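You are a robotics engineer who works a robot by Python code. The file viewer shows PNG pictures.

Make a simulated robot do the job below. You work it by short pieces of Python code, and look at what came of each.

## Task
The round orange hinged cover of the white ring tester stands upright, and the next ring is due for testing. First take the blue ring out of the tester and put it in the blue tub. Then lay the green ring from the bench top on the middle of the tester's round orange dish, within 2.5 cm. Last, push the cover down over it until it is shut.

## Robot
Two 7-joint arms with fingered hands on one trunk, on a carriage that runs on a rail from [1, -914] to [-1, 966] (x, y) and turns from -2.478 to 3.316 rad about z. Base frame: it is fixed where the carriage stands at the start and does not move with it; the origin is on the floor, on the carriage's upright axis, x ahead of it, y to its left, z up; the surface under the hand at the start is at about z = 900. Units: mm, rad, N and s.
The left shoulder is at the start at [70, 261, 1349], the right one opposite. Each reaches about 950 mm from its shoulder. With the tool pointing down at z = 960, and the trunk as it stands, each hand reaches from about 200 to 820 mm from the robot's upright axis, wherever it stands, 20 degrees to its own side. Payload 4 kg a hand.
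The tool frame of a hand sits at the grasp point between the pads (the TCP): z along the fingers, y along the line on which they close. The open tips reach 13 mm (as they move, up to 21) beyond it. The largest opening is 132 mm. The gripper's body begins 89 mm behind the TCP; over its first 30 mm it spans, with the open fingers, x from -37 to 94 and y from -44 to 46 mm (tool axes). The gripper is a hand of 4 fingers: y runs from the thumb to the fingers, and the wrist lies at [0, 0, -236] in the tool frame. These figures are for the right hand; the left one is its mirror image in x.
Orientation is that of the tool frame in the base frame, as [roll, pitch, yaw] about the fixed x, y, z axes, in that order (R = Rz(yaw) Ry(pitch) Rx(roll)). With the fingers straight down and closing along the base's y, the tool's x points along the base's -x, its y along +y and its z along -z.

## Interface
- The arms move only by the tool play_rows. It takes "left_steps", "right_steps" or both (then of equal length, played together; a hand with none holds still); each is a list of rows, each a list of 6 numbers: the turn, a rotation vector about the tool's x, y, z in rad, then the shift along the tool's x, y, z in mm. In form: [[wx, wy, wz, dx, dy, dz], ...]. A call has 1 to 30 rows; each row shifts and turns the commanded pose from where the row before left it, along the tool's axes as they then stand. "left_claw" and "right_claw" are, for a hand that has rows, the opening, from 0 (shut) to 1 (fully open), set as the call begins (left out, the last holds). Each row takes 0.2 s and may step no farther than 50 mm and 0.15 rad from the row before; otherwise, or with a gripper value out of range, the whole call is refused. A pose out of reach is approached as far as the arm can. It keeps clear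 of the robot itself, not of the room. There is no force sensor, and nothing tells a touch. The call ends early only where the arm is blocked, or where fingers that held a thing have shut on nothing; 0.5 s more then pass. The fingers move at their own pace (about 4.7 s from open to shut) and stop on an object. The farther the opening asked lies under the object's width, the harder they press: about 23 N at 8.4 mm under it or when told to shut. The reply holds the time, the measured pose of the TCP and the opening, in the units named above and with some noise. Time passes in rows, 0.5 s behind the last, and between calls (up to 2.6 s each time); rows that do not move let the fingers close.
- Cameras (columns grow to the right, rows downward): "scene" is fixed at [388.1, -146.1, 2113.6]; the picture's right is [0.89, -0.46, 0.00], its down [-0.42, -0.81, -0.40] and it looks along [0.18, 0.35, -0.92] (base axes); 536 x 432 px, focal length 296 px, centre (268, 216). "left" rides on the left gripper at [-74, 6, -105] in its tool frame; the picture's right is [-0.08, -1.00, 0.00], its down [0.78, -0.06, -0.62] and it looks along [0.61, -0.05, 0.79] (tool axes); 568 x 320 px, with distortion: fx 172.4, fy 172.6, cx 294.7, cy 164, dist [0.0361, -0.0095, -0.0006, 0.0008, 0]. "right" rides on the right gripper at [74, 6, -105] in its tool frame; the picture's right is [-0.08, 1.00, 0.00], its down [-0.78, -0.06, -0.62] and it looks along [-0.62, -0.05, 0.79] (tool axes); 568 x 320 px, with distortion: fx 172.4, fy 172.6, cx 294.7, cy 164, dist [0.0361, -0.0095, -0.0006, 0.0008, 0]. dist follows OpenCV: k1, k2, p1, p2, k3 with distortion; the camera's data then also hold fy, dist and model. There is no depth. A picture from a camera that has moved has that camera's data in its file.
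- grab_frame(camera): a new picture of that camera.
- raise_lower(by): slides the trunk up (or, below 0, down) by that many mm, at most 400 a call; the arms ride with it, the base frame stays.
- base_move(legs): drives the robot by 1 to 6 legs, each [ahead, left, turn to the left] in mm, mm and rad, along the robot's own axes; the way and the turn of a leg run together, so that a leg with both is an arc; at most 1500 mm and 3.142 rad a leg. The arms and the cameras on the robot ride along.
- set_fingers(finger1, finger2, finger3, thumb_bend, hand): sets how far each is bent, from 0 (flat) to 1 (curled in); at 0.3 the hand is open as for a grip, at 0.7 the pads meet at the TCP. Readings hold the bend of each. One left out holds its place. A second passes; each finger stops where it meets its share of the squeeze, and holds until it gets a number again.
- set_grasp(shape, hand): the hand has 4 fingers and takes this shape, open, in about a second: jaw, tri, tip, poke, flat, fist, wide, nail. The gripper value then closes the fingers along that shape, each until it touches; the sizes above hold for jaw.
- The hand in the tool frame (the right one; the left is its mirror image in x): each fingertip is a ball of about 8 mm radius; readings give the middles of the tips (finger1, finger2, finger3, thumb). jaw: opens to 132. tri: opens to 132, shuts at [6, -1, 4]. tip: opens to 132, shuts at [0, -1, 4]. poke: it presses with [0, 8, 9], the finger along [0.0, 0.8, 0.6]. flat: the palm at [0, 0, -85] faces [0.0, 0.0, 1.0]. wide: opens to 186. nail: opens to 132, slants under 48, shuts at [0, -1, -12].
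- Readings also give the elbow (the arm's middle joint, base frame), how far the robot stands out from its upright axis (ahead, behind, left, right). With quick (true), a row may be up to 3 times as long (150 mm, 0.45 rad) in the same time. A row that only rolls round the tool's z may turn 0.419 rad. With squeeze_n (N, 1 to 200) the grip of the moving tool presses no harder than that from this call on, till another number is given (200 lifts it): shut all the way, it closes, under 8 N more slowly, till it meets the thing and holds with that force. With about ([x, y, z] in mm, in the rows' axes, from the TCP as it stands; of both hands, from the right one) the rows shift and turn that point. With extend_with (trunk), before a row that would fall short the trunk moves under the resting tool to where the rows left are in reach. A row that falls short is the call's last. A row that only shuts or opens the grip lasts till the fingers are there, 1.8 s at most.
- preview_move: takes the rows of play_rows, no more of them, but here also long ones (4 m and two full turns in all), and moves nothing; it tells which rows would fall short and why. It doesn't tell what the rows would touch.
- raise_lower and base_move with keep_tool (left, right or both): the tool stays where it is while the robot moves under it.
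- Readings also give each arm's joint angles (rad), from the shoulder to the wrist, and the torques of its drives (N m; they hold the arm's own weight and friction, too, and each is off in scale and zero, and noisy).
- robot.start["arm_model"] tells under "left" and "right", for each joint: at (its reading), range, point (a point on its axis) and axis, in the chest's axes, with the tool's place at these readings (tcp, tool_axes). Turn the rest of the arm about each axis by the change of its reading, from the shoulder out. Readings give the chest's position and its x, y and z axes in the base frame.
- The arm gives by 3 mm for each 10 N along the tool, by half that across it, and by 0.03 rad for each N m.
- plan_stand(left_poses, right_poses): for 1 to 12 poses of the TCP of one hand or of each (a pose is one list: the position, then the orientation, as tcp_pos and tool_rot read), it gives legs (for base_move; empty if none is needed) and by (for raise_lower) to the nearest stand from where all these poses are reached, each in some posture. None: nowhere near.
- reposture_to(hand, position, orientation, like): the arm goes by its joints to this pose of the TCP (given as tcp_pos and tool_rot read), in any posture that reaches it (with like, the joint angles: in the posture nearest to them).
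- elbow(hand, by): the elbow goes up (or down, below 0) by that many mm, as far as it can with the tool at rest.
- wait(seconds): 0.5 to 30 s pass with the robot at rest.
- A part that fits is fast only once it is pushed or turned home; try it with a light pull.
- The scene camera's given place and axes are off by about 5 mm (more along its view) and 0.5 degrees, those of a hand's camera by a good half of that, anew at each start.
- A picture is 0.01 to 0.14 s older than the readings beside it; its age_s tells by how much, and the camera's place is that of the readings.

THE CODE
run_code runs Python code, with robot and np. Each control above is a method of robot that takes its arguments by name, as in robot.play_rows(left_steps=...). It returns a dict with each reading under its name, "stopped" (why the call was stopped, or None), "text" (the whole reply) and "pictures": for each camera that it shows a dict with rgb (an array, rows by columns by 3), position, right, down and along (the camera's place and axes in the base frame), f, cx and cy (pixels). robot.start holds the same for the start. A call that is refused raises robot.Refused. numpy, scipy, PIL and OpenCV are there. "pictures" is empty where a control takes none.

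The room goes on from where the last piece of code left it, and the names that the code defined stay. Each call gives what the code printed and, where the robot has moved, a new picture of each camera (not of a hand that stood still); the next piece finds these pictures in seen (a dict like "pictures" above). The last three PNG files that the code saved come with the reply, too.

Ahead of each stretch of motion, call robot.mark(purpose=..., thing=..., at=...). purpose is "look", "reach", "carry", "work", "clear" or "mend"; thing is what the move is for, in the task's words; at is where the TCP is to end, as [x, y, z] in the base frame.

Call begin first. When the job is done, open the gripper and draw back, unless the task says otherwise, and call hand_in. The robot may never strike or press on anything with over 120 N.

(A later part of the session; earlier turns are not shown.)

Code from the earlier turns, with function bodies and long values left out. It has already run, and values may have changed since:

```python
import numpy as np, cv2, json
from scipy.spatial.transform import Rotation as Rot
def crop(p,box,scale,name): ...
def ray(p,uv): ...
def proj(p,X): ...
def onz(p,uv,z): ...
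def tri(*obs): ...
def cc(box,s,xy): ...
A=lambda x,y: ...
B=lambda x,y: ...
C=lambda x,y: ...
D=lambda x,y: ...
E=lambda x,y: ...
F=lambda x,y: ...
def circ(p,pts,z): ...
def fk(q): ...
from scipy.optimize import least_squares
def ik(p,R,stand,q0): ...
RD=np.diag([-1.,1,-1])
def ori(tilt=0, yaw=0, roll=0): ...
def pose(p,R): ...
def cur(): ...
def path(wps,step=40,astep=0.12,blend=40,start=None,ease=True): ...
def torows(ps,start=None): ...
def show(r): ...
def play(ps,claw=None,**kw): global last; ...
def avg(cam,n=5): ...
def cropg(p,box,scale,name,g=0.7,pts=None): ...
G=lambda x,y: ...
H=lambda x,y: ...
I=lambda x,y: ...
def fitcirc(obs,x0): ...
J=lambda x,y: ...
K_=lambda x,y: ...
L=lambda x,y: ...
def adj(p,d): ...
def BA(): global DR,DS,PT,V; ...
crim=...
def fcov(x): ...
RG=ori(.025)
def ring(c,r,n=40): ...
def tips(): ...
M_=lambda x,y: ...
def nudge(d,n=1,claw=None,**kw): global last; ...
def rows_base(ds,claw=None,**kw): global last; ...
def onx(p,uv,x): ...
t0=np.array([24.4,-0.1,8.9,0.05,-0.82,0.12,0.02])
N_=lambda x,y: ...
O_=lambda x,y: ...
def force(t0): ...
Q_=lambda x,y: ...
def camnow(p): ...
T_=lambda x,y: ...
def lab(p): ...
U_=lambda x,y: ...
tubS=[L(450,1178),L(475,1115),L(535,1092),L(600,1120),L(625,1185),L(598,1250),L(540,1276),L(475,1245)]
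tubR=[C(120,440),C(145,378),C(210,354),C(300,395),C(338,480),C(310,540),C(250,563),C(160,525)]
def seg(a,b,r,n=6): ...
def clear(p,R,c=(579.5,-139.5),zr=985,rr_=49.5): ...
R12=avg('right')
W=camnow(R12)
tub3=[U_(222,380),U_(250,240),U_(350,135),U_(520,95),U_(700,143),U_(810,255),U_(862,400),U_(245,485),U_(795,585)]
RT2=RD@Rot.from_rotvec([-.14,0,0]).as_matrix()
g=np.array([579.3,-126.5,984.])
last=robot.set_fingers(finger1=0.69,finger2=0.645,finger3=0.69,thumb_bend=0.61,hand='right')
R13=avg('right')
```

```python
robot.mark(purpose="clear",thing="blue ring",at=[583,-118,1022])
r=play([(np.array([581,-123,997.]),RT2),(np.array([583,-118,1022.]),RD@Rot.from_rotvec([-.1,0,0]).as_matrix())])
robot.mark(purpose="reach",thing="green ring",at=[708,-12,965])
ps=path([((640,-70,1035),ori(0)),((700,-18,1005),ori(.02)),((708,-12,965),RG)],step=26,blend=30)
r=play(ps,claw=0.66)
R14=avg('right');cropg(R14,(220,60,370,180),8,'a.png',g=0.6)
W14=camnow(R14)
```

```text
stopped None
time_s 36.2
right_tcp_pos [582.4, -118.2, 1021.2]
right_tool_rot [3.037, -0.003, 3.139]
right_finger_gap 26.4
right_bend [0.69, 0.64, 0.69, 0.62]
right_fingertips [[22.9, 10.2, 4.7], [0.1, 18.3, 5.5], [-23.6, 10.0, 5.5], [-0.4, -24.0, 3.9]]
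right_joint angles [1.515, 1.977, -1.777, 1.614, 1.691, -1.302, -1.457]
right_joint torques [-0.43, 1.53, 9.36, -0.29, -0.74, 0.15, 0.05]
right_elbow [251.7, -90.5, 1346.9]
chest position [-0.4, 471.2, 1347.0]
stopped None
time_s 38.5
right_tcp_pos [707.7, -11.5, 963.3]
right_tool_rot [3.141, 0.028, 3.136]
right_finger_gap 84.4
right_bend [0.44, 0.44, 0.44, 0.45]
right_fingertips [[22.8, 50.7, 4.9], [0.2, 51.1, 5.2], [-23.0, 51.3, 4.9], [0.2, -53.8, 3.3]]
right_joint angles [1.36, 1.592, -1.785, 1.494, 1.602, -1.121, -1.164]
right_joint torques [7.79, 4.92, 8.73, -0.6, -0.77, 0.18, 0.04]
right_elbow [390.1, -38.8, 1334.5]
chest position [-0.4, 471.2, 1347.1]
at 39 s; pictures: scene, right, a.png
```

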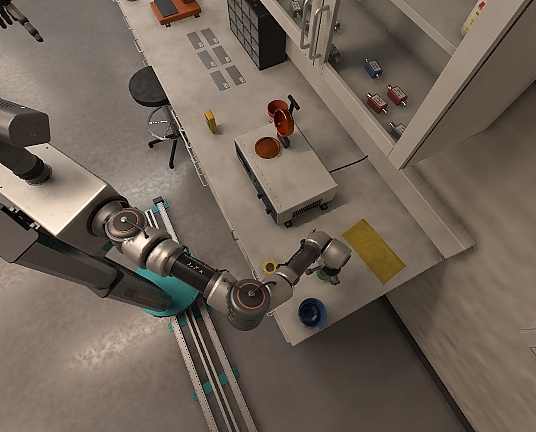

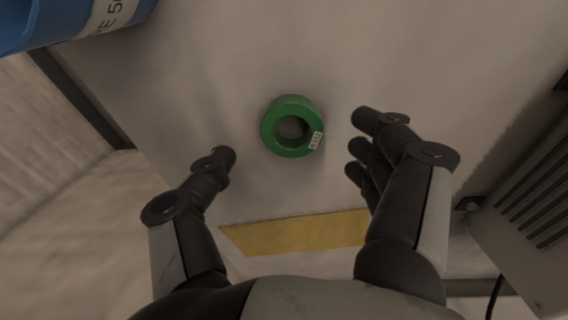

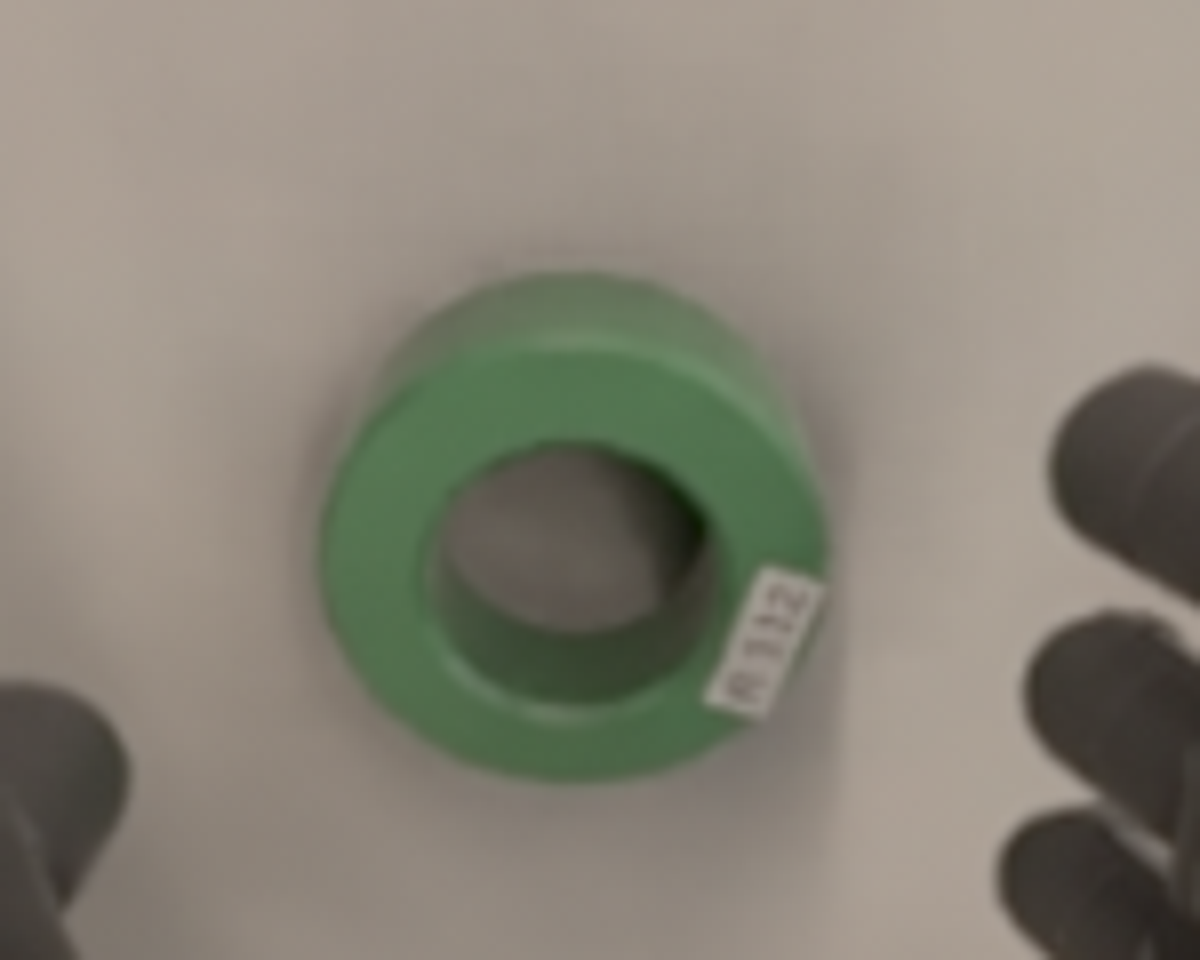

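```python
X_=lambda x,y:cc((220,60),8,(x,y))
print('label',tri((W14,X_(765,641)),(V['r1'],J(44,181)),(V['r0'],C(567,639)),(V['s'],L(591,875))))
gt=[X_(319,555),X_(390,405),X_(570,335),X_(750,400),X_(829,555),X_(570,785),X_(390,715),X_(700,752)]
gi=[X_(423,575),X_(470,475),X_(570,438),X_(680,478),X_(728,575),X_(570,712),X_(460,672)]
for z in (916,919,922): print(z,circ(W14,gt,z),circ(W14,gi,z))
print('bottom',onz(W14,X_(572,272),901).round(1),onz(W14,X_(575,634),901).round(1))
SC2=avg('scene');cropg(SC2,(285,285,345,345),12,'a.png')
print(robot.preview_move(right_steps=[[0]*6])['text'],tips().round(1))
```

```text
label (array([723.8,  11.2, 919.6]), [1.9, 0.4, 0.4, 1.5])
916 (array([716.8, -13.8]), np.float64(62.0)) (array([716.8, -13.7]), np.float64(38.0))
919 (array([715.1, -13.6]), np.float64(60.7)) (array([715.1, -13.5]), np.float64(37.3))
922 (array([713.4, -13.4]), np.float64(59.5)) (array([713.4, -13.3]), np.float64(36.5))
bottom [684.3 -10.7 901. ] [732.8 -15.4 901. ]
every row is in reach
right fingertips at the last pose, as now bent (base frame): [[685.0, 40.0, 959.0], [708.0, 40.0, 960.0], [731.0, 40.0, 961.0], [708.0, -64.0, 961.0]] [[685.3  39.3 957.8]
 [707.9  39.6 958.1]
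 [731.1  39.7 959.1]
 [707.3 -65.3 960. ]]
at 39 s; pictures: scene, a.png
```

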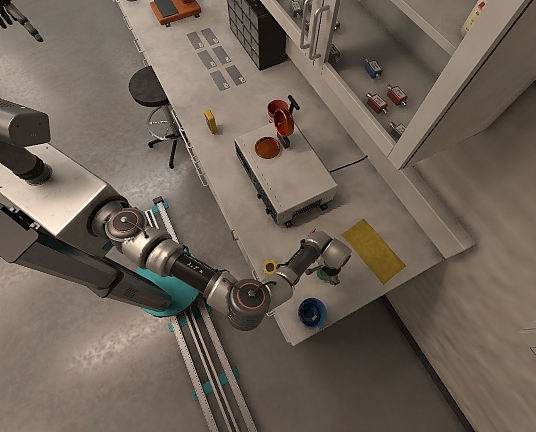

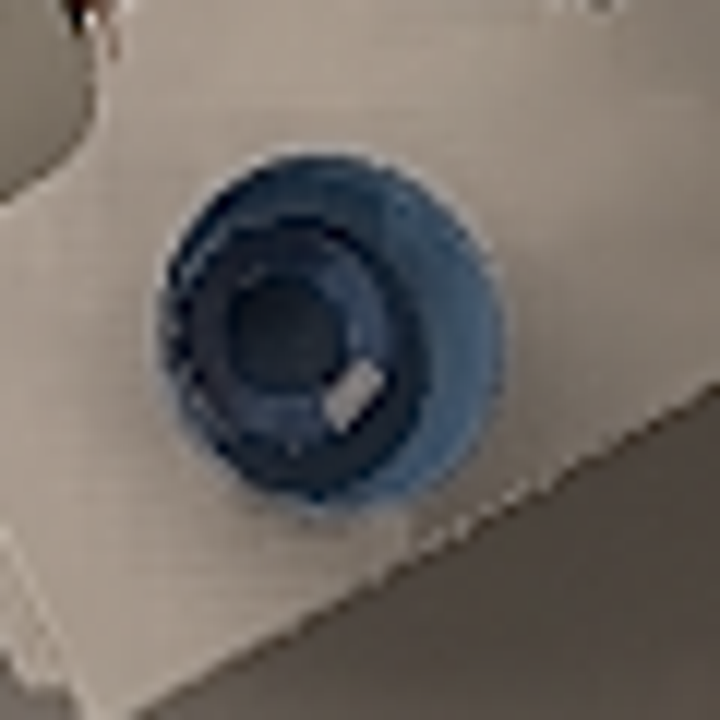

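```python
RG2=ori(.02)@Rot.from_rotvec([-.018,0,0]).as_matrix()
g=np.array([714.8,-12.3,917.3])
robot.mark(purpose="reach",thing="green ring",at=list(g))
r=play(path([((714,-12.3,935),RG2),(g,RG2)],step=20,blend=8),claw=0.58)
print(tips().round(1));tg0=np.array(last['right_joint torques'])
r=rows_base([(0,0,0)],claw=0.0,squeeze_n=15)
print(tips().round(1),force(tg0))
R15=avg('right');cropg(R15,(205,55,395,205),6,'a.png',g=0.6)
```

```text
stopped None
time_s 39.8
right_tcp_pos [715.1, -10.8, 919.1]
right_tool_rot [3.123, 0.02, -3.14]
right_finger_gap 76.1
right_bend [0.47, 0.47, 0.47, 0.47]
right_fingertips [[22.9, 46.1, 5.4], [-0.7, 45.6, 5.3], [-22.9, 46.0, 5.3], [-0.4, -47.0, 3.6]]
right_joint angles [1.363, 1.499, -1.927, 1.368, 1.693, -0.993, -1.232]
right_joint torques [8.65, 4.58, 7.75, -1.85, -0.6, 0.01, 0.01]
right_elbow [413.1, -21.0, 1324.4]
chest position [-0.5, 472.2, 1348.9]
[[692.2  35.4 914.1]
 [715.8  34.9 914.7]
 [738.   35.3 915.1]
 [715.7 -57.7 914.6]]
stopped None
time_s 41.9
right_tcp_pos [715.6, -12.6, 919.1]
right_tool_rot [3.125, 0.019, 3.14]
right_finger_gap 50.4
right_bend [0.57, 0.53, 0.59, 0.53]
right_fingertips [[22.2, 29.7, 5.5], [0.5, 36.5, 5.7], [-22.5, 26.6, 5.2], [-0.5, -37.1, 3.4]]
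right_joint angles [1.361, 1.499, -1.925, 1.365, 1.695, -0.995, -1.234]
right_joint torques [8.91, 3.86, 7.71, -1.29, -0.6, 0.17, 0.03]
right_elbow [413.1, -21.0, 1324.4]
chest position [-0.6, 471.8, 1348.9]
[[693.5  17.2 913.7]
 [715.3  24.  914. ]
 [738.2  14.  914.8]
 [716.1 -49.6 915.1]] (array([ 0.3,  1. , -0.7]), array([0.1]))
at 42 s; pictures: scene, right, a.png
```

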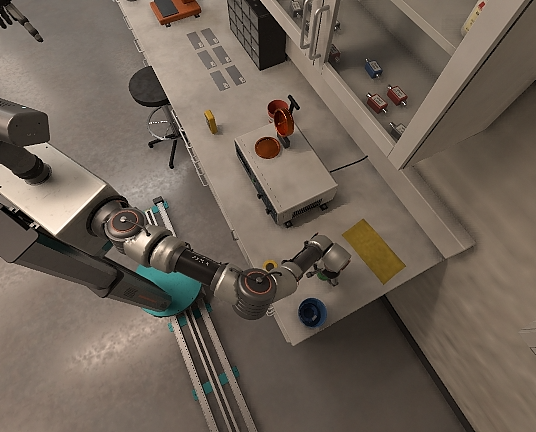

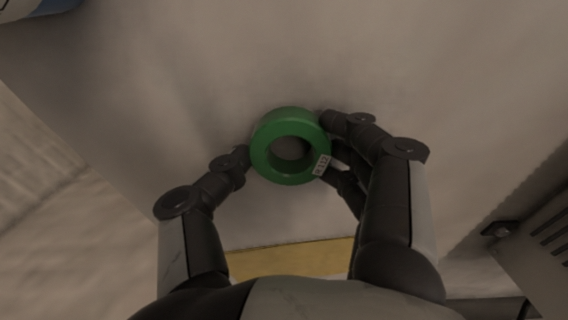

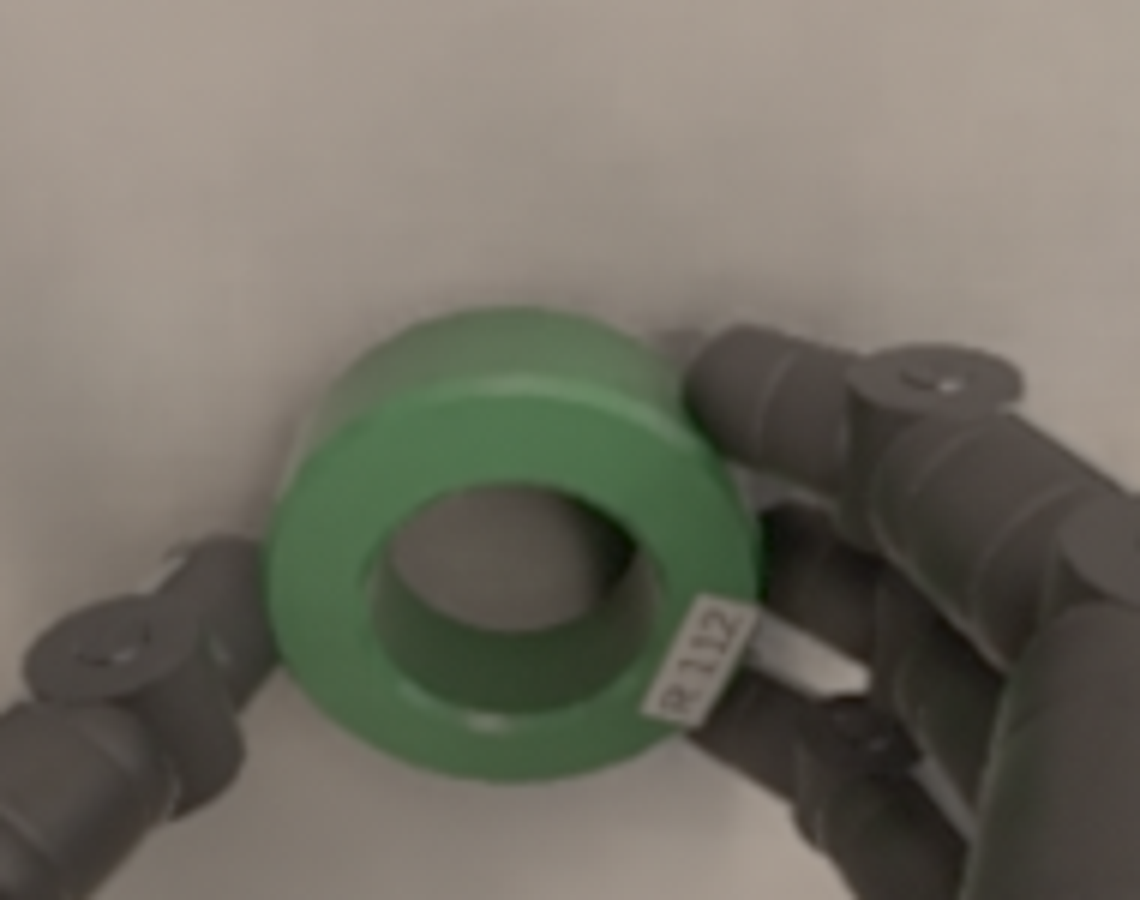

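```python
ps=path([((713,-8,985),RG2),((705,140,1095),RG2),((722,490,1098),RG2),((748.3,555,1090),RG2),((748.6,555,1068),RG2)],step=40,blend=50)
# gentle first and last rows
p0=cur()[0];ps=[((p0+ps[0][0])/2*1.0-np.array([0,0,3]),RG2)]+ps
print(len(ps),[p.round().tolist() for p,_ in ps[-5:]],robot.preview_move(right_steps=torows(ps))['text'])
robot.mark(purpose="carry",thing="green ring",at=[748.6,555,1068])
r=play(ps);print(tips().round(1),force(t0))
R16=avg('right');cropg(R16,(205,55,395,205),6,'a.png',g=0.6)
```

```text
20 [[720.0, 454.0, 1098.0], [726.0, 493.0, 1097.0], [738.0, 530.0, 1093.0], [748.0, 554.0, 1085.0], [749.0, 555.0, 1068.0]] every row is in reach
right fingertips at the last pose, as now bent (base frame): [[722.0, 584.0, 1063.0], [745.0, 592.0, 1064.0], [768.0, 583.0, 1064.0], [745.0, 519.0, 1065.0]]
stopped None
time_s 46.4
right_tcp_pos [745.1, 555.3, 1068.2]
right_tool_rot [3.124, 0.015, -3.133]
right_finger_gap 50.0
right_bend [0.58, 0.53, 0.59, 0.53]
right_fingertips [[22.2, 29.7, 5.5], [0.5, 36.5, 5.7], [-22.5, 26.6, 5.2], [-0.5, -37.1, 3.4]]
right_joint angles [1.567, 0.634, -1.688, 1.433, 1.571, -1.431, -0.274]
right_joint torques [25.09, -0.19, 9.88, 0.11, -0.99, 0.21, 0.06]
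right_elbow [561.0, 256.8, 1343.2]
chest position [0.4, 470.6, 1346.9]
[[ 722.7  584.9 1062.9]
 [ 744.4  591.9 1063.1]
 [ 767.4  582.2 1063.8]
 [ 746.   518.3 1064.2]] (array([0.1, 0.5, 1.3]), array([0.23]))
at 46 s; pictures: scene, right, a.png
```

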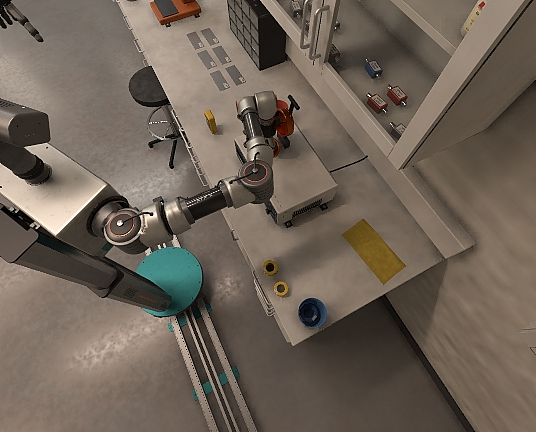

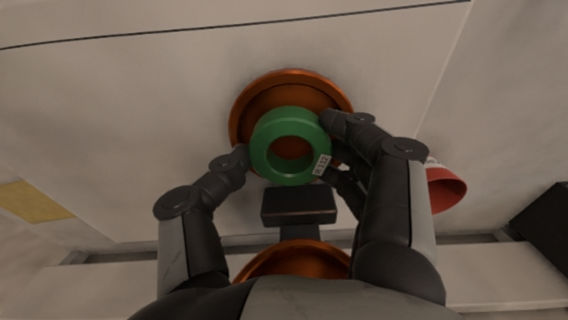

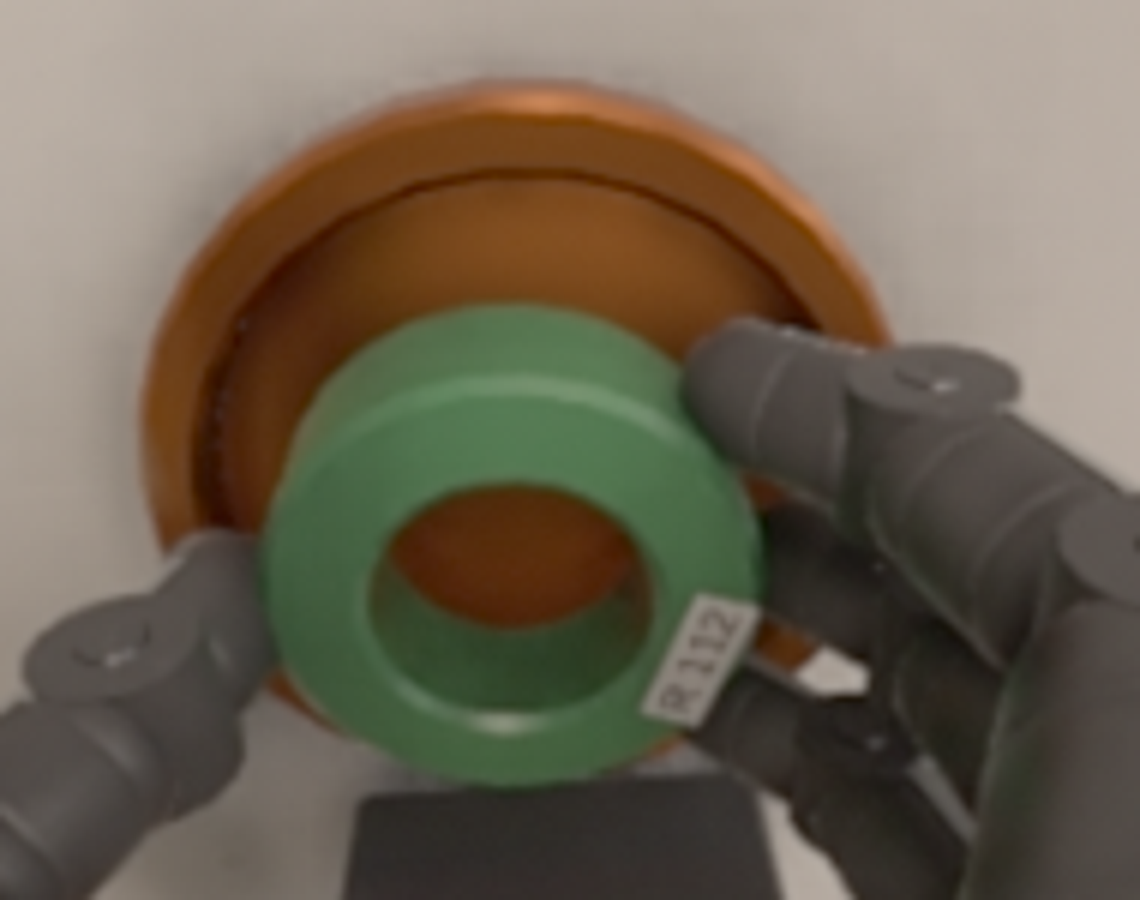

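```python
robot.mark(purpose="carry",thing="green ring",at=[749.6,555.3,1051])
r=rows_base([(3,0,-6),(1.2,0,-6),(0,0,-3.5),(0,0,-1.5),(0,0,0)]);print(tips().round(1),force(t0))
R17=avg('right');cropg(R17,(205,55,395,205),6,'a.png',g=0.6)
```

```text
stopped None
time_s 47.4
right_tcp_pos [749.0, 556.0, 1052.1]
right_tool_rot [3.124, 0.015, -3.133]
right_finger_gap 50.0
right_bend [0.58, 0.53, 0.59, 0.53]
right_fingertips [[22.2, 29.7, 5.5], [0.5, 36.5, 5.7], [-22.5, 26.6, 5.2], [-0.5, -37.1, 3.4]]
right_joint angles [1.539, 0.623, -1.689, 1.403, 1.555, -1.408, -0.29]
right_joint torques [25.06, 0.4, 9.66, 0.2, -1.0, 0.16, 0.03]
right_elbow [563.8, 265.1, 1333.5]
chest position [0.4, 471.0, 1347.0]
[[ 726.6  585.6 1046.8]
 [ 748.3  592.6 1047. ]
 [ 771.3  582.9 1047.7]
 [ 749.9  519.  1048.1]] (array([-0.2, -0.5,  1.6]), array([0.32]))
at 47 s; pictures: scene, right, a.png
```

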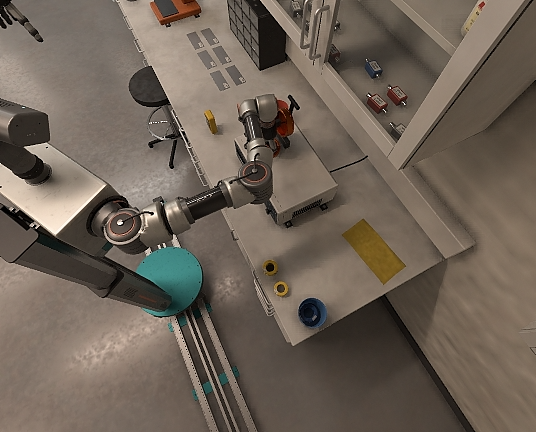

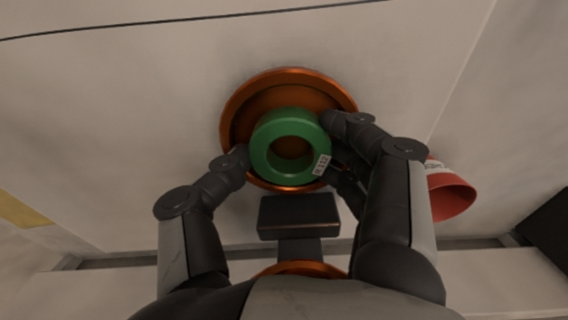

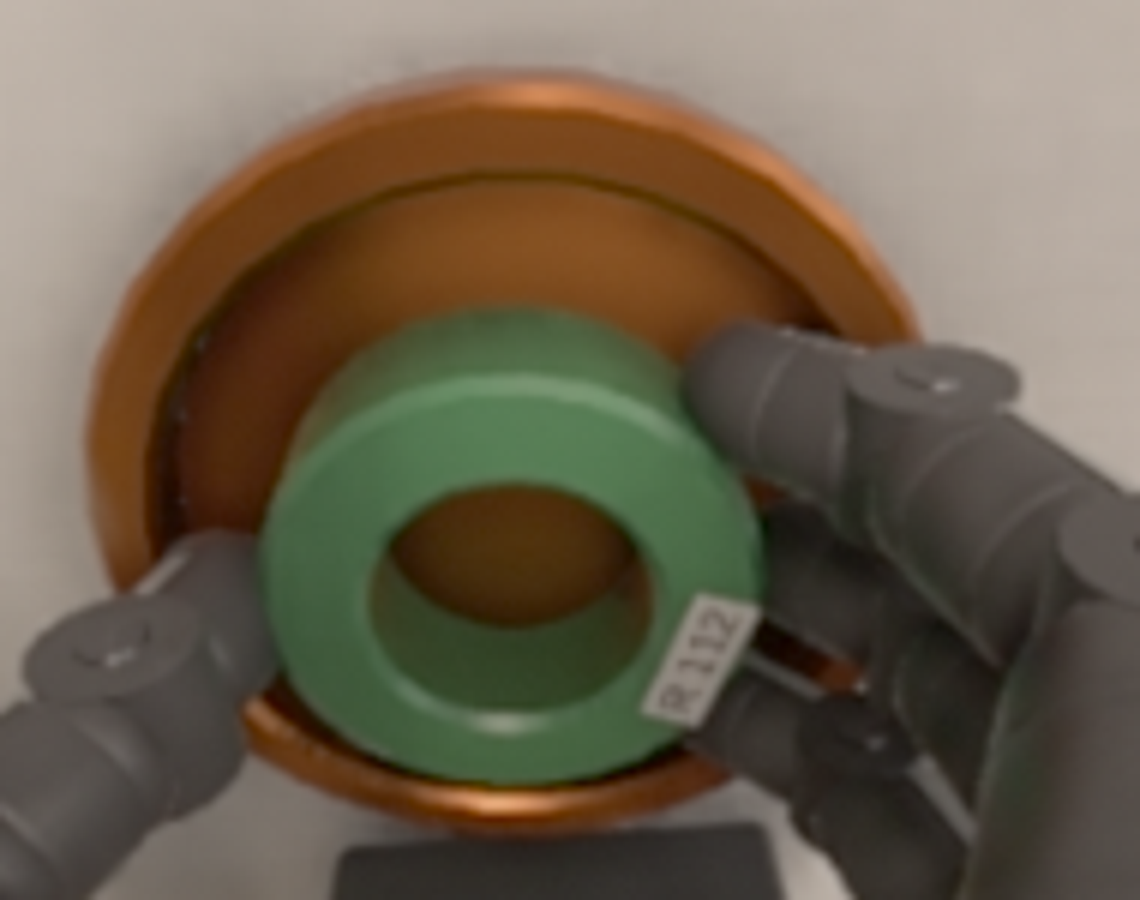

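```python
robot.mark(purpose="carry",thing="green ring",at=[749.2,555.6,1049.6])
r=rows_base([(0,-0.3,-2.5),(0,0,0),(0,0,0)]);print(tips().round(1),force(t0))
R17=avg('right');cropg(R17,(205,55,395,205),6,'a.png',g=0.6)
```

```text
stopped None
time_s 48.1
right_tcp_pos [748.4, 555.8, 1050.8]
right_tool_rot [3.124, 0.018, -3.133]
right_finger_gap 50.0
right_bend [0.58, 0.53, 0.59, 0.53]
right_fingertips [[22.2, 29.7, 5.5], [0.5, 36.5, 5.7], [-22.5, 26.6, 5.2], [-0.5, -37.1, 3.4]]
right_joint angles [1.536, 0.621, -1.689, 1.4, 1.553, -1.407, -0.291]
right_joint torques [23.13, -0.35, 8.19, -0.39, -0.58, -0.12, 0.05]
right_elbow [561.8, 265.9, 1334.6]
chest position [-0.1, 470.9, 1347.1]
[[ 726.   585.4 1045.4]
 [ 747.7  592.4 1045.7]
 [ 770.8  582.7 1046.5]
 [ 749.3  518.8 1046.8]] (array([ 0.4,  0.2, -2.3]), array([0.32]))
at 48 s; pictures: scene, a.png
```

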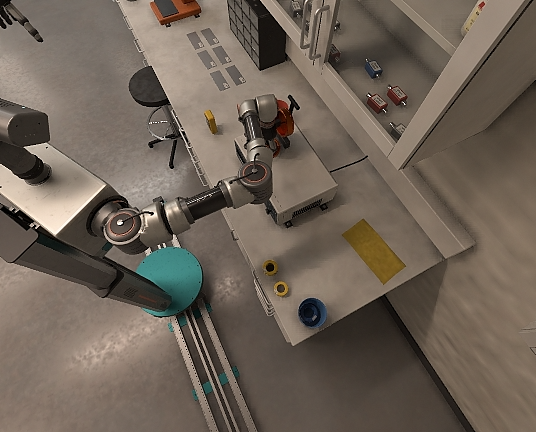

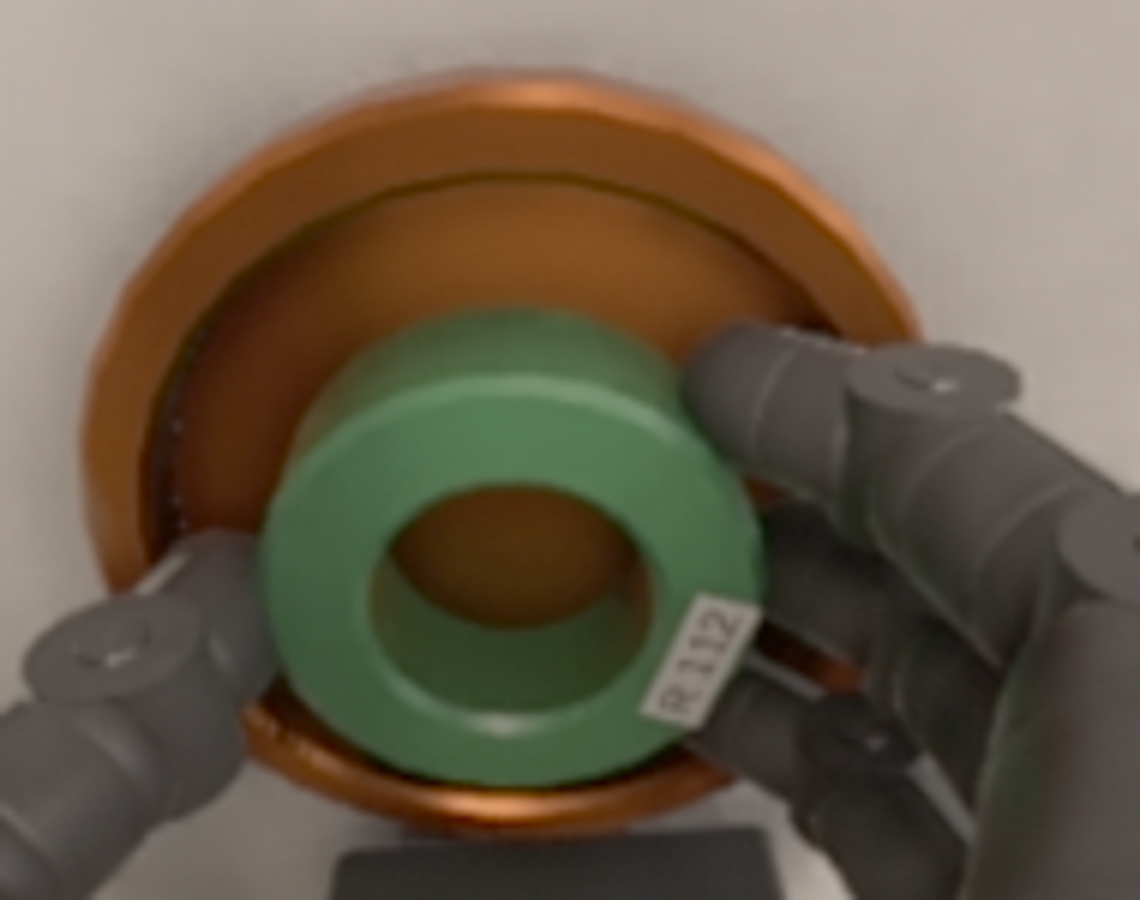

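```python
for z in (1400,1430,1460,1490): print(z,onz(V['s'],E(722,680),z).round(),onz(V['s'],E(1058,520),z).round())
print('duct',onx(V['s'],E(902,1033),1129),onx(V['s'],E(985,995),1129));zt=onx(V['s'],E(985,995),1129)[2];print('wall',onz(V['s'],E(1018,975),zt))
robot.mark(purpose="clear",thing="green ring",at=[748,555.5,1090])
last=robot.set_fingers(finger1=0.55,finger2=0.51,finger3=0.56,thumb_bend=0.515,hand='right');print(last['right_fingertips'],force(t0))
Rn=cur()[1]
ps=[(np.array([748.4,555.8,1057.]),Rn),(np.array([748.2,555.8,1070.]),Rn)]
ps+=path([((742,555,1120),ori(.12)),((740,546,1235),ori(.55)),((790,540,1298),ori(.78))],start=ps[-1],step=36,blend=35)
print(len(ps),robot.preview_move(right_steps=torows(ps))['text'])
robot.mark(purpose="reach",thing="cover",at=[790,540,1298])
r=play(ps)
R18=avg('right');W18=camnow(R18);cropg(R18,(200,0,420,200),5,'a.png',g=0.6)
SC3=avg('scene');cropg(SC3,(238,85,308,165),12,'b.png')
```

```text
1400 [ 918.   81. 1400.] [1222.   78. 1400.]
1430 [ 896.   71. 1430.] [1186.   68. 1430.]
1460 [ 873.   62. 1460.] [1150.   59. 1460.]
1490 [ 850.   52. 1490.] [1115.   49. 1490.]
duct [1129.  -186.9 1000.1] [1129.  -188.4 1127.1]
wall [1166.57255989 -187.78973129 1127.1       ]
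[[23.0, 30.5, 4.5], [0.3, 39.5, 4.9], [-23.2, 31.7, 4.2], [-0.4, -39.3, 3.4]] (array([-2.5, -3.3, -2.5]), array([0.14]))
11 every row is in reach
right fingertips at the last pose, as now bent (base frame): [[779.0, 568.0, 1276.0], [795.0, 577.0, 1292.0], [811.0, 569.0, 1308.0], [793.0, 499.0, 1293.0]]
stopped None
time_s 51.8
right_tcp_pos [790.2, 539.0, 1296.1]
right_tool_rot [3.133, 0.773, 3.129]
right_finger_gap 62.2
right_bend [0.55, 0.51, 0.56, 0.51]
right_fingertips [[22.9, 32.9, 5.1], [0.3, 39.5, 4.9], [-23.2, 31.4, 6.2], [-0.4, -40.9, 3.5]]
right_joint angles [1.848, 0.763, -1.742, 1.841, 0.997, -1.545, 0.026]
right_joint torques [20.88, -1.86, 9.71, -1.27, -1.32, 0.17, 0.04]
right_elbow [545.5, 206.6, 1421.8]
chest position [0.3, 470.5, 1348.2]
at 52 s; pictures: scene, right, a.png, b.png
```

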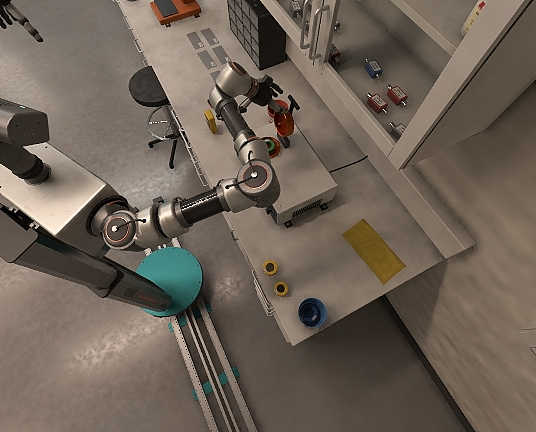

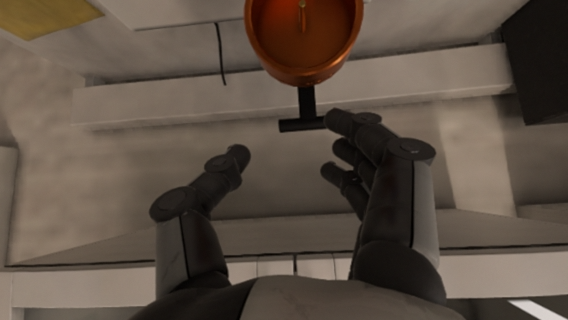

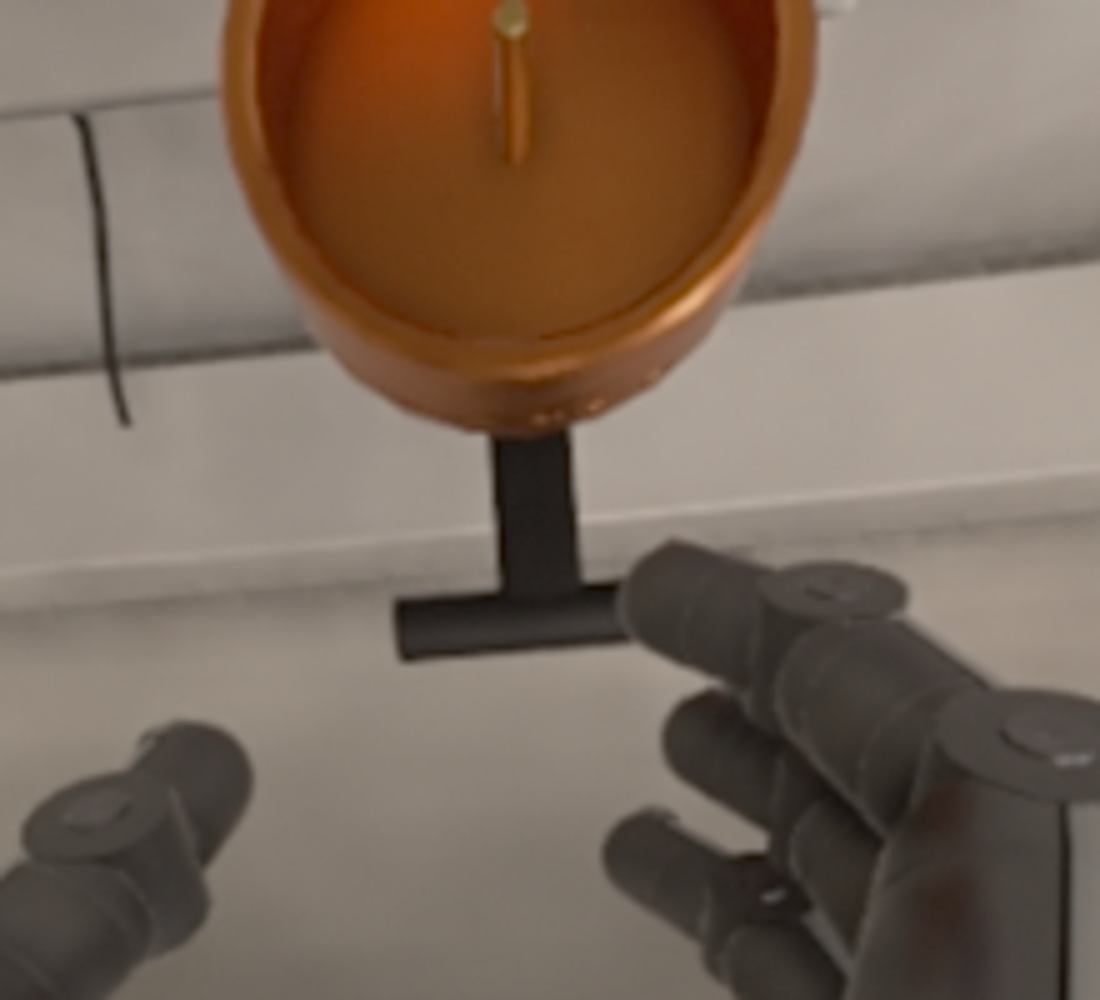

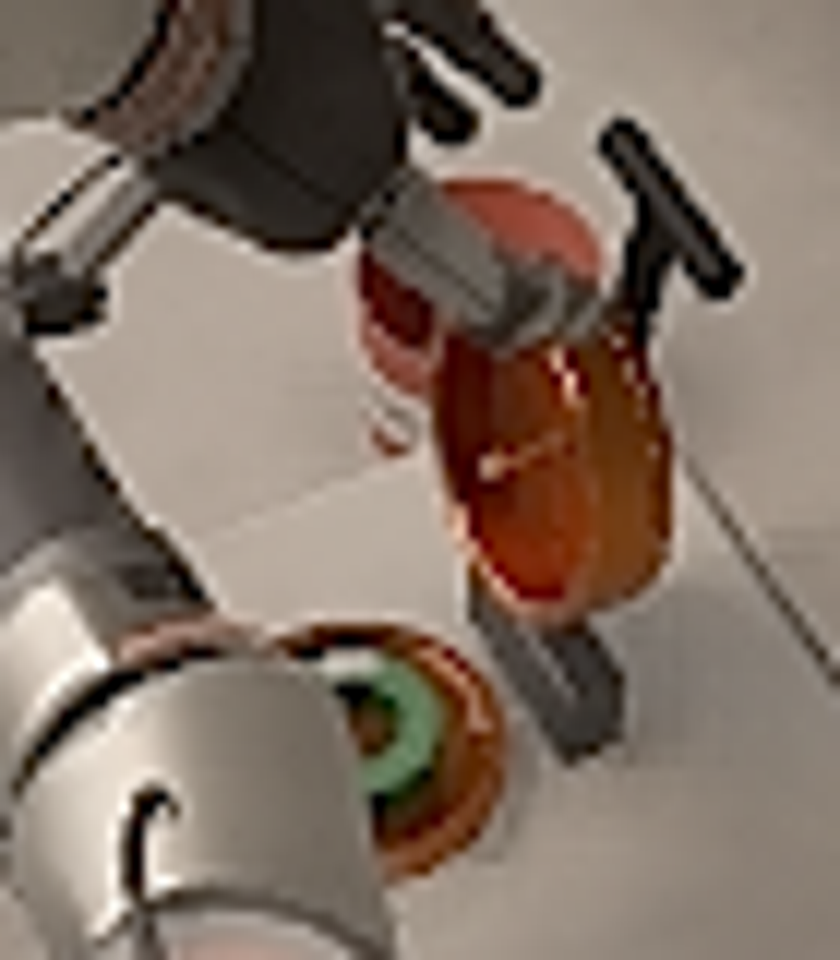

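```python
Y_=lambda x,y:cc((200,0),5,(x,y)); Z_=lambda x,y:cc((238,85),12,(x,y))
print('green hole centre',onz(V['s'],Z_(352,724),1051).round(1),' blue was',onz(V['s'],I(274,781),1049.5).round(1))
print('green outer',circ(V['s'],[Z_(440,722),Z_(415,670),Z_(360,652),Z_(420,772),Z_(368,797)],1051))
print('bar right end',tri((W18,Y_(398,630)),(V['s'],Z_(730,286)),(V['r0'],cc((460,165),12,(528,835)))))
print('bar mid',tri((W18,Y_(542,618)),(V['s'],Z_(672,208)),(V['r0'],cc((460,165),12,(716,830)))))
print('pin tip',tri((W18,Y_(511,18)),(V['s'],Z_(490,466)),(V['r0'],cc((460,165),12,(515,312)))))
print('pin root',tri((W18,Y_(515,152)),(V['r0'],cc((460,165),12,(400,385)))))
print('door split bottom',tri((W18,(295,255)),(V['s'],E(372,262))),tri((W18,(295,255)),(V['s'],E(385,275))))
for z in (1400,1430,1460): print(z,onz(W18,(295,253),z).round(),onz(W18,(100,263),z).round())
V['w18']=W18;crim['w18']=[Y_(222,60),Y_(250,210),Y_(340,320),Y_(520,378),Y_(690,310),Y_(780,190),Y_(818,30)]
s=least_squares(fcov,[812,556,1160,1.75,55],diff_step=1e-3);print(s.x.round(3),s.fun.round(1))
print(robot.preview_move(right_steps=[[0]*6])['text'],tips().round(1))
```

```text
green hole centre [ 749.2  555.8 1051. ]  blue was [ 749.6  554.2 1049.5]
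green outer (array([749.4, 555.9]), np.float64(63.9))
bar right end (array([ 862.8,  519.9, 1246.1]), [0.6, 1.4, 0.9])
bar mid (array([ 861.8,  554.6, 1247. ]), [0.5, 1.1, 0.8])
pin tip (array([ 800.6,  554.9, 1160.8]), [0.4, 0.8, 0.6])
pin root (array([ 832.7,  555.8, 1154.6]), [0.1, 0.1])
door split bottom (array([ 903.4,  527. , 1409.1]), [1.1, 1.1]) (array([ 909.1,  521.3, 1406.5]), [5.8, 5.8])
1400 [ 887.  528. 1400.] [ 889.  276. 1400.]
1430 [ 971.  520. 1430.] [ 974.  173. 1430.]
1460 [1055.  513. 1460.] [1059.   71. 1460.]
[ 810.42   555.329 1159.233    1.767   55.604] [ 0.1  0.6  0.7  0.3  0.3  0.8  0.6  0.1  0.3  0.3  0.1  0.3  0.4  0.1
  0.1  0.5  0.   0.2  0.7  0.7  1.2  1.2  0.5  0.4  0.2  0.3  0.4  0.1
  0.1  0.4  0.4 -0.7]
every row is in reach
right fingertips at the last pose, as now bent (base frame): [[779.0, 571.0, 1276.0], [795.0, 577.0, 1292.0], [812.0, 569.0, 1307.0], [794.0, 497.0, 1292.0]] [[ 777.6  572.1 1276.7]
 [ 793.7  578.5 1292.6]
 [ 811.3  570.2 1308.1]
 [ 792.7  498.1 1293.6]]
at 52 s; pictures: scene
```

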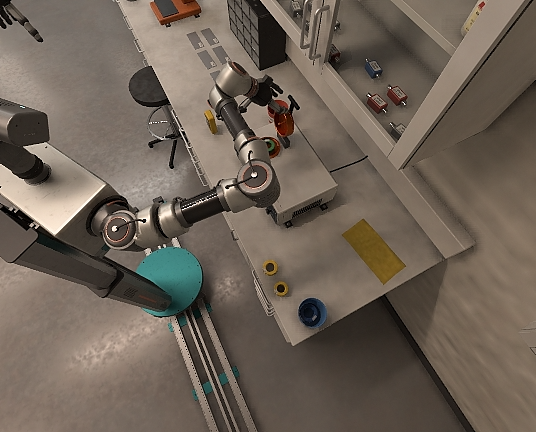

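```python
HG=np.array([827.5,541.5,1075.]);RB=175.1
def cov(th,gap=0):
    t=np.interp(th,[0,1.77],[.95,.72]);R=ori(t)
    bar=HG+RB*np.array([-np.cos(th),0,np.sin(th)])
    return bar-R@np.array([38.5+gap,0,-8]),R
h,Rh=cov(1.769,3)
ps=path([((872,541.5,1294),Rh),((h[0]-3,541.5,1284),Rh),(h,Rh)],step=26,blend=12)
bar0=np.array([862,1246.7])
def bargap(p,R):
    a=np.array([(p+R@np.array([23,35,z]))[[0,2]] for z in np.linspace(-60,5,30)]);return np.linalg.norm(a-bar0,axis=1).min()-15.5
print([round(bargap(*q),1) for q in ps])
ths=np.r_[1.74,1.68,np.linspace(1.58,0.30,12),0.22,0.16,0.13]
arc=[cov(t) for t in ths]
print(robot.preview_move(right_steps=torows(ps+arc))['text'])
robot.mark(purpose="reach",thing="cover",at=[float(v) for v in h])
r=play(ps)
robot.mark(purpose="work",thing="cover",at=[float(v) for v in arc[-1][0]])
r=play(arc);print(arc[-1][0])
R19=avg('right');W19=camnow(R19);cropg(R19,(200,0,420,200),5,'a.png',g=0.6)
```

```text
[np.float64(64.8), np.float64(48.6), np.float64(29.8), np.float64(15.7), np.float64(9.1), np.float64(8.0), np.float64(3.0)]
every row is in reach
right fingertips at the last pose, as now bent (base frame): [[675.0, 573.0, 1101.0], [689.0, 579.0, 1120.0], [703.0, 571.0, 1137.0], [688.0, 499.0, 1120.0]]
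stopped None
time_s 53.6
right_tcp_pos [899.9, 540.3, 1268.3]
right_tool_rot [-3.141, 0.721, -3.137]
right_finger_gap 62.2
right_bend [0.55, 0.51, 0.56, 0.51]
right_fingertips [[22.9, 32.9, 5.1], [0.3, 39.5, 4.9], [-23.2, 31.4, 6.2], [-0.4, -40.9, 3.5]]
right_joint angles [1.775, 0.639, -1.752, 1.381, 1.045, -1.326, -0.244]
right_joint torques [23.44, -1.95, 8.84, -1.46, -1.23, 0.3, 0.04]
right_elbow [555.6, 256.1, 1409.0]
chest position [0.6, 470.3, 1348.4]
stopped None
time_s 57.5
right_tcp_pos [683.4, 542.3, 1122.9]
right_tool_rot [-3.133, 0.932, -3.137]
right_finger_gap 64.0
right_bend [0.54, 0.51, 0.56, 0.51]
right_fingertips [[23.7, 35.5, 3.9], [0.3, 39.5, 4.9], [-23.2, 31.4, 6.2], [-0.4, -40.9, 3.5]]
right_joint angles [1.567, 0.745, -1.986, 2.18, 0.49, -1.681, 0.515]
right_joint torques [19.06, 0.1, 8.59, 1.42, -1.08, -0.16, -0.01]
right_elbow [552.9, 217.6, 1334.4]
chest position [0.6, 470.5, 1348.7]
[ 683.2258997   541.5        1123.86995599]
at 57 s; pictures: scene, right, a.png
```

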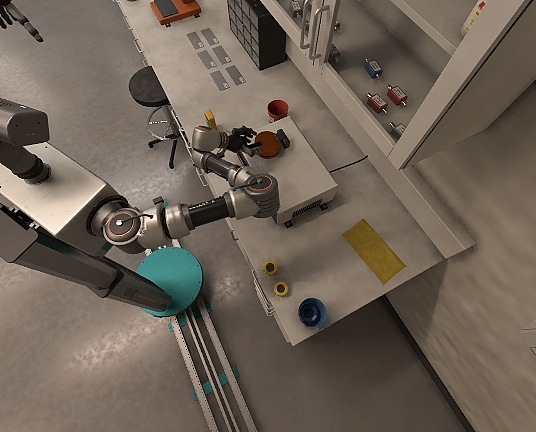

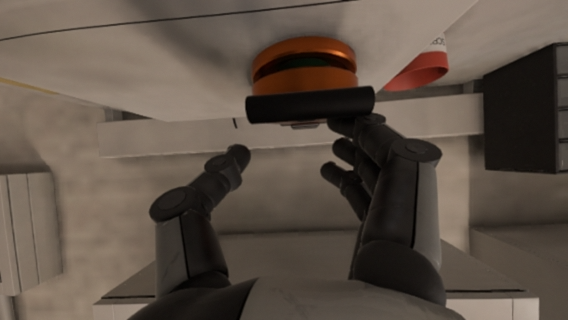

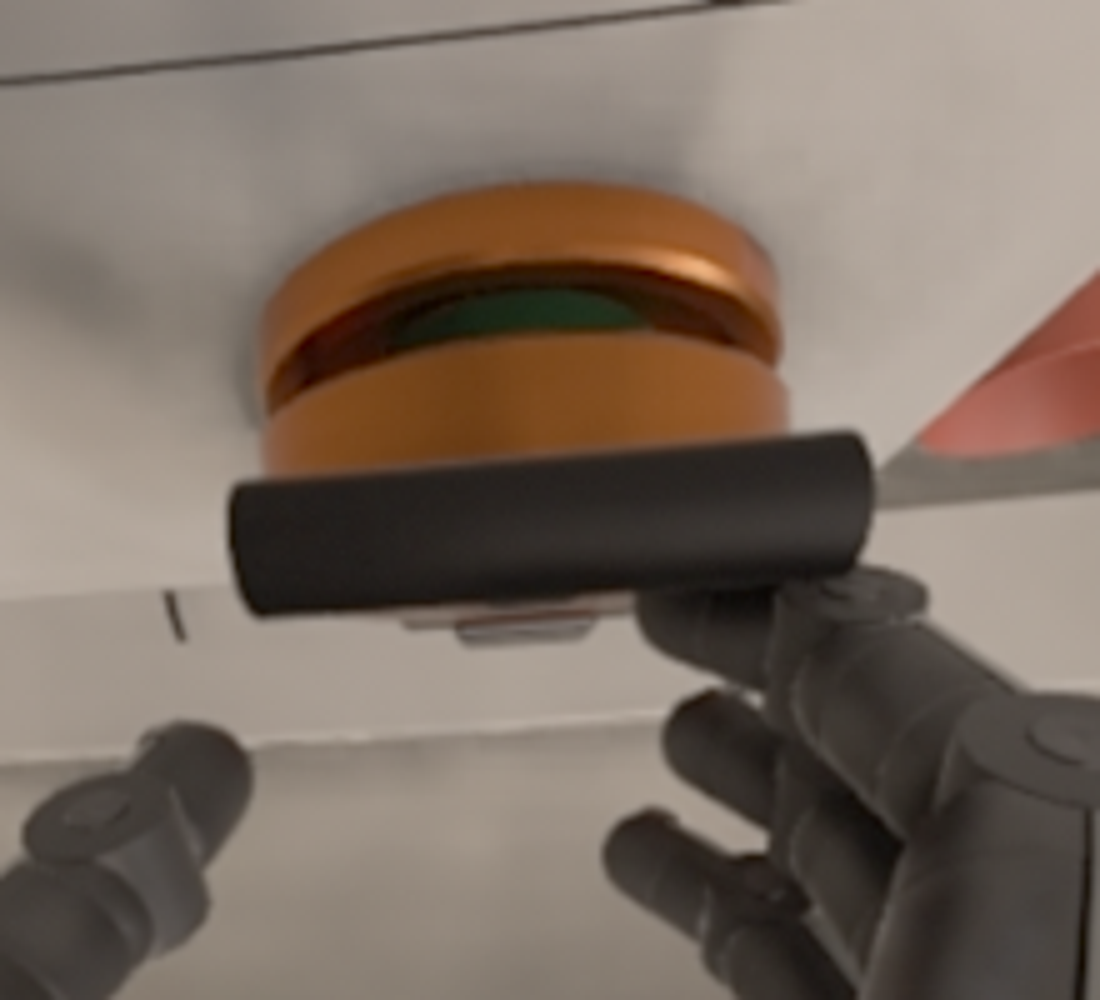

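```python
tc0=np.array(last['right_joint torques'])
arc2=[cov(t) for t in (0.09,0.045,0.01,-0.015,-0.02,-0.02)]
robot.mark(purpose="work",thing="cover",at=[float(v) for v in arc2[-1][0]])
r=play(arc2);print(arc2[-1][0],force(tc0))
R20=avg('right');W20=camnow(R20);cropg(R20,(230,20,390,150),7,'a.png',g=0.6)
```

```text
stopped None
time_s 59.2
right_tcp_pos [682.1, 541.0, 1104.0]
right_tool_rot [3.098, 0.956, 3.099]
right_finger_gap 61.9
right_bend [0.55, 0.51, 0.56, 0.51]
right_fingertips [[22.7, 31.7, 4.8], [0.3, 39.5, 4.9], [-23.2, 31.4, 6.2], [-0.4, -40.9, 3.5]]
right_joint angles [1.518, 0.745, -2.007, 2.162, 0.408, -1.67, 0.562]
right_joint torques [10.18, -2.26, 2.9, 3.37, 1.69, 1.61, -0.5]
right_elbow [553.6, 212.5, 1320.2]
chest position [-0.7, 470.2, 1349.6]
[ 681.33714182  541.5        1098.16126568] (array([ -4.2,   2. , -14.7]), array([0.63]))
at 59 s; pictures: scene, right, a.png
```

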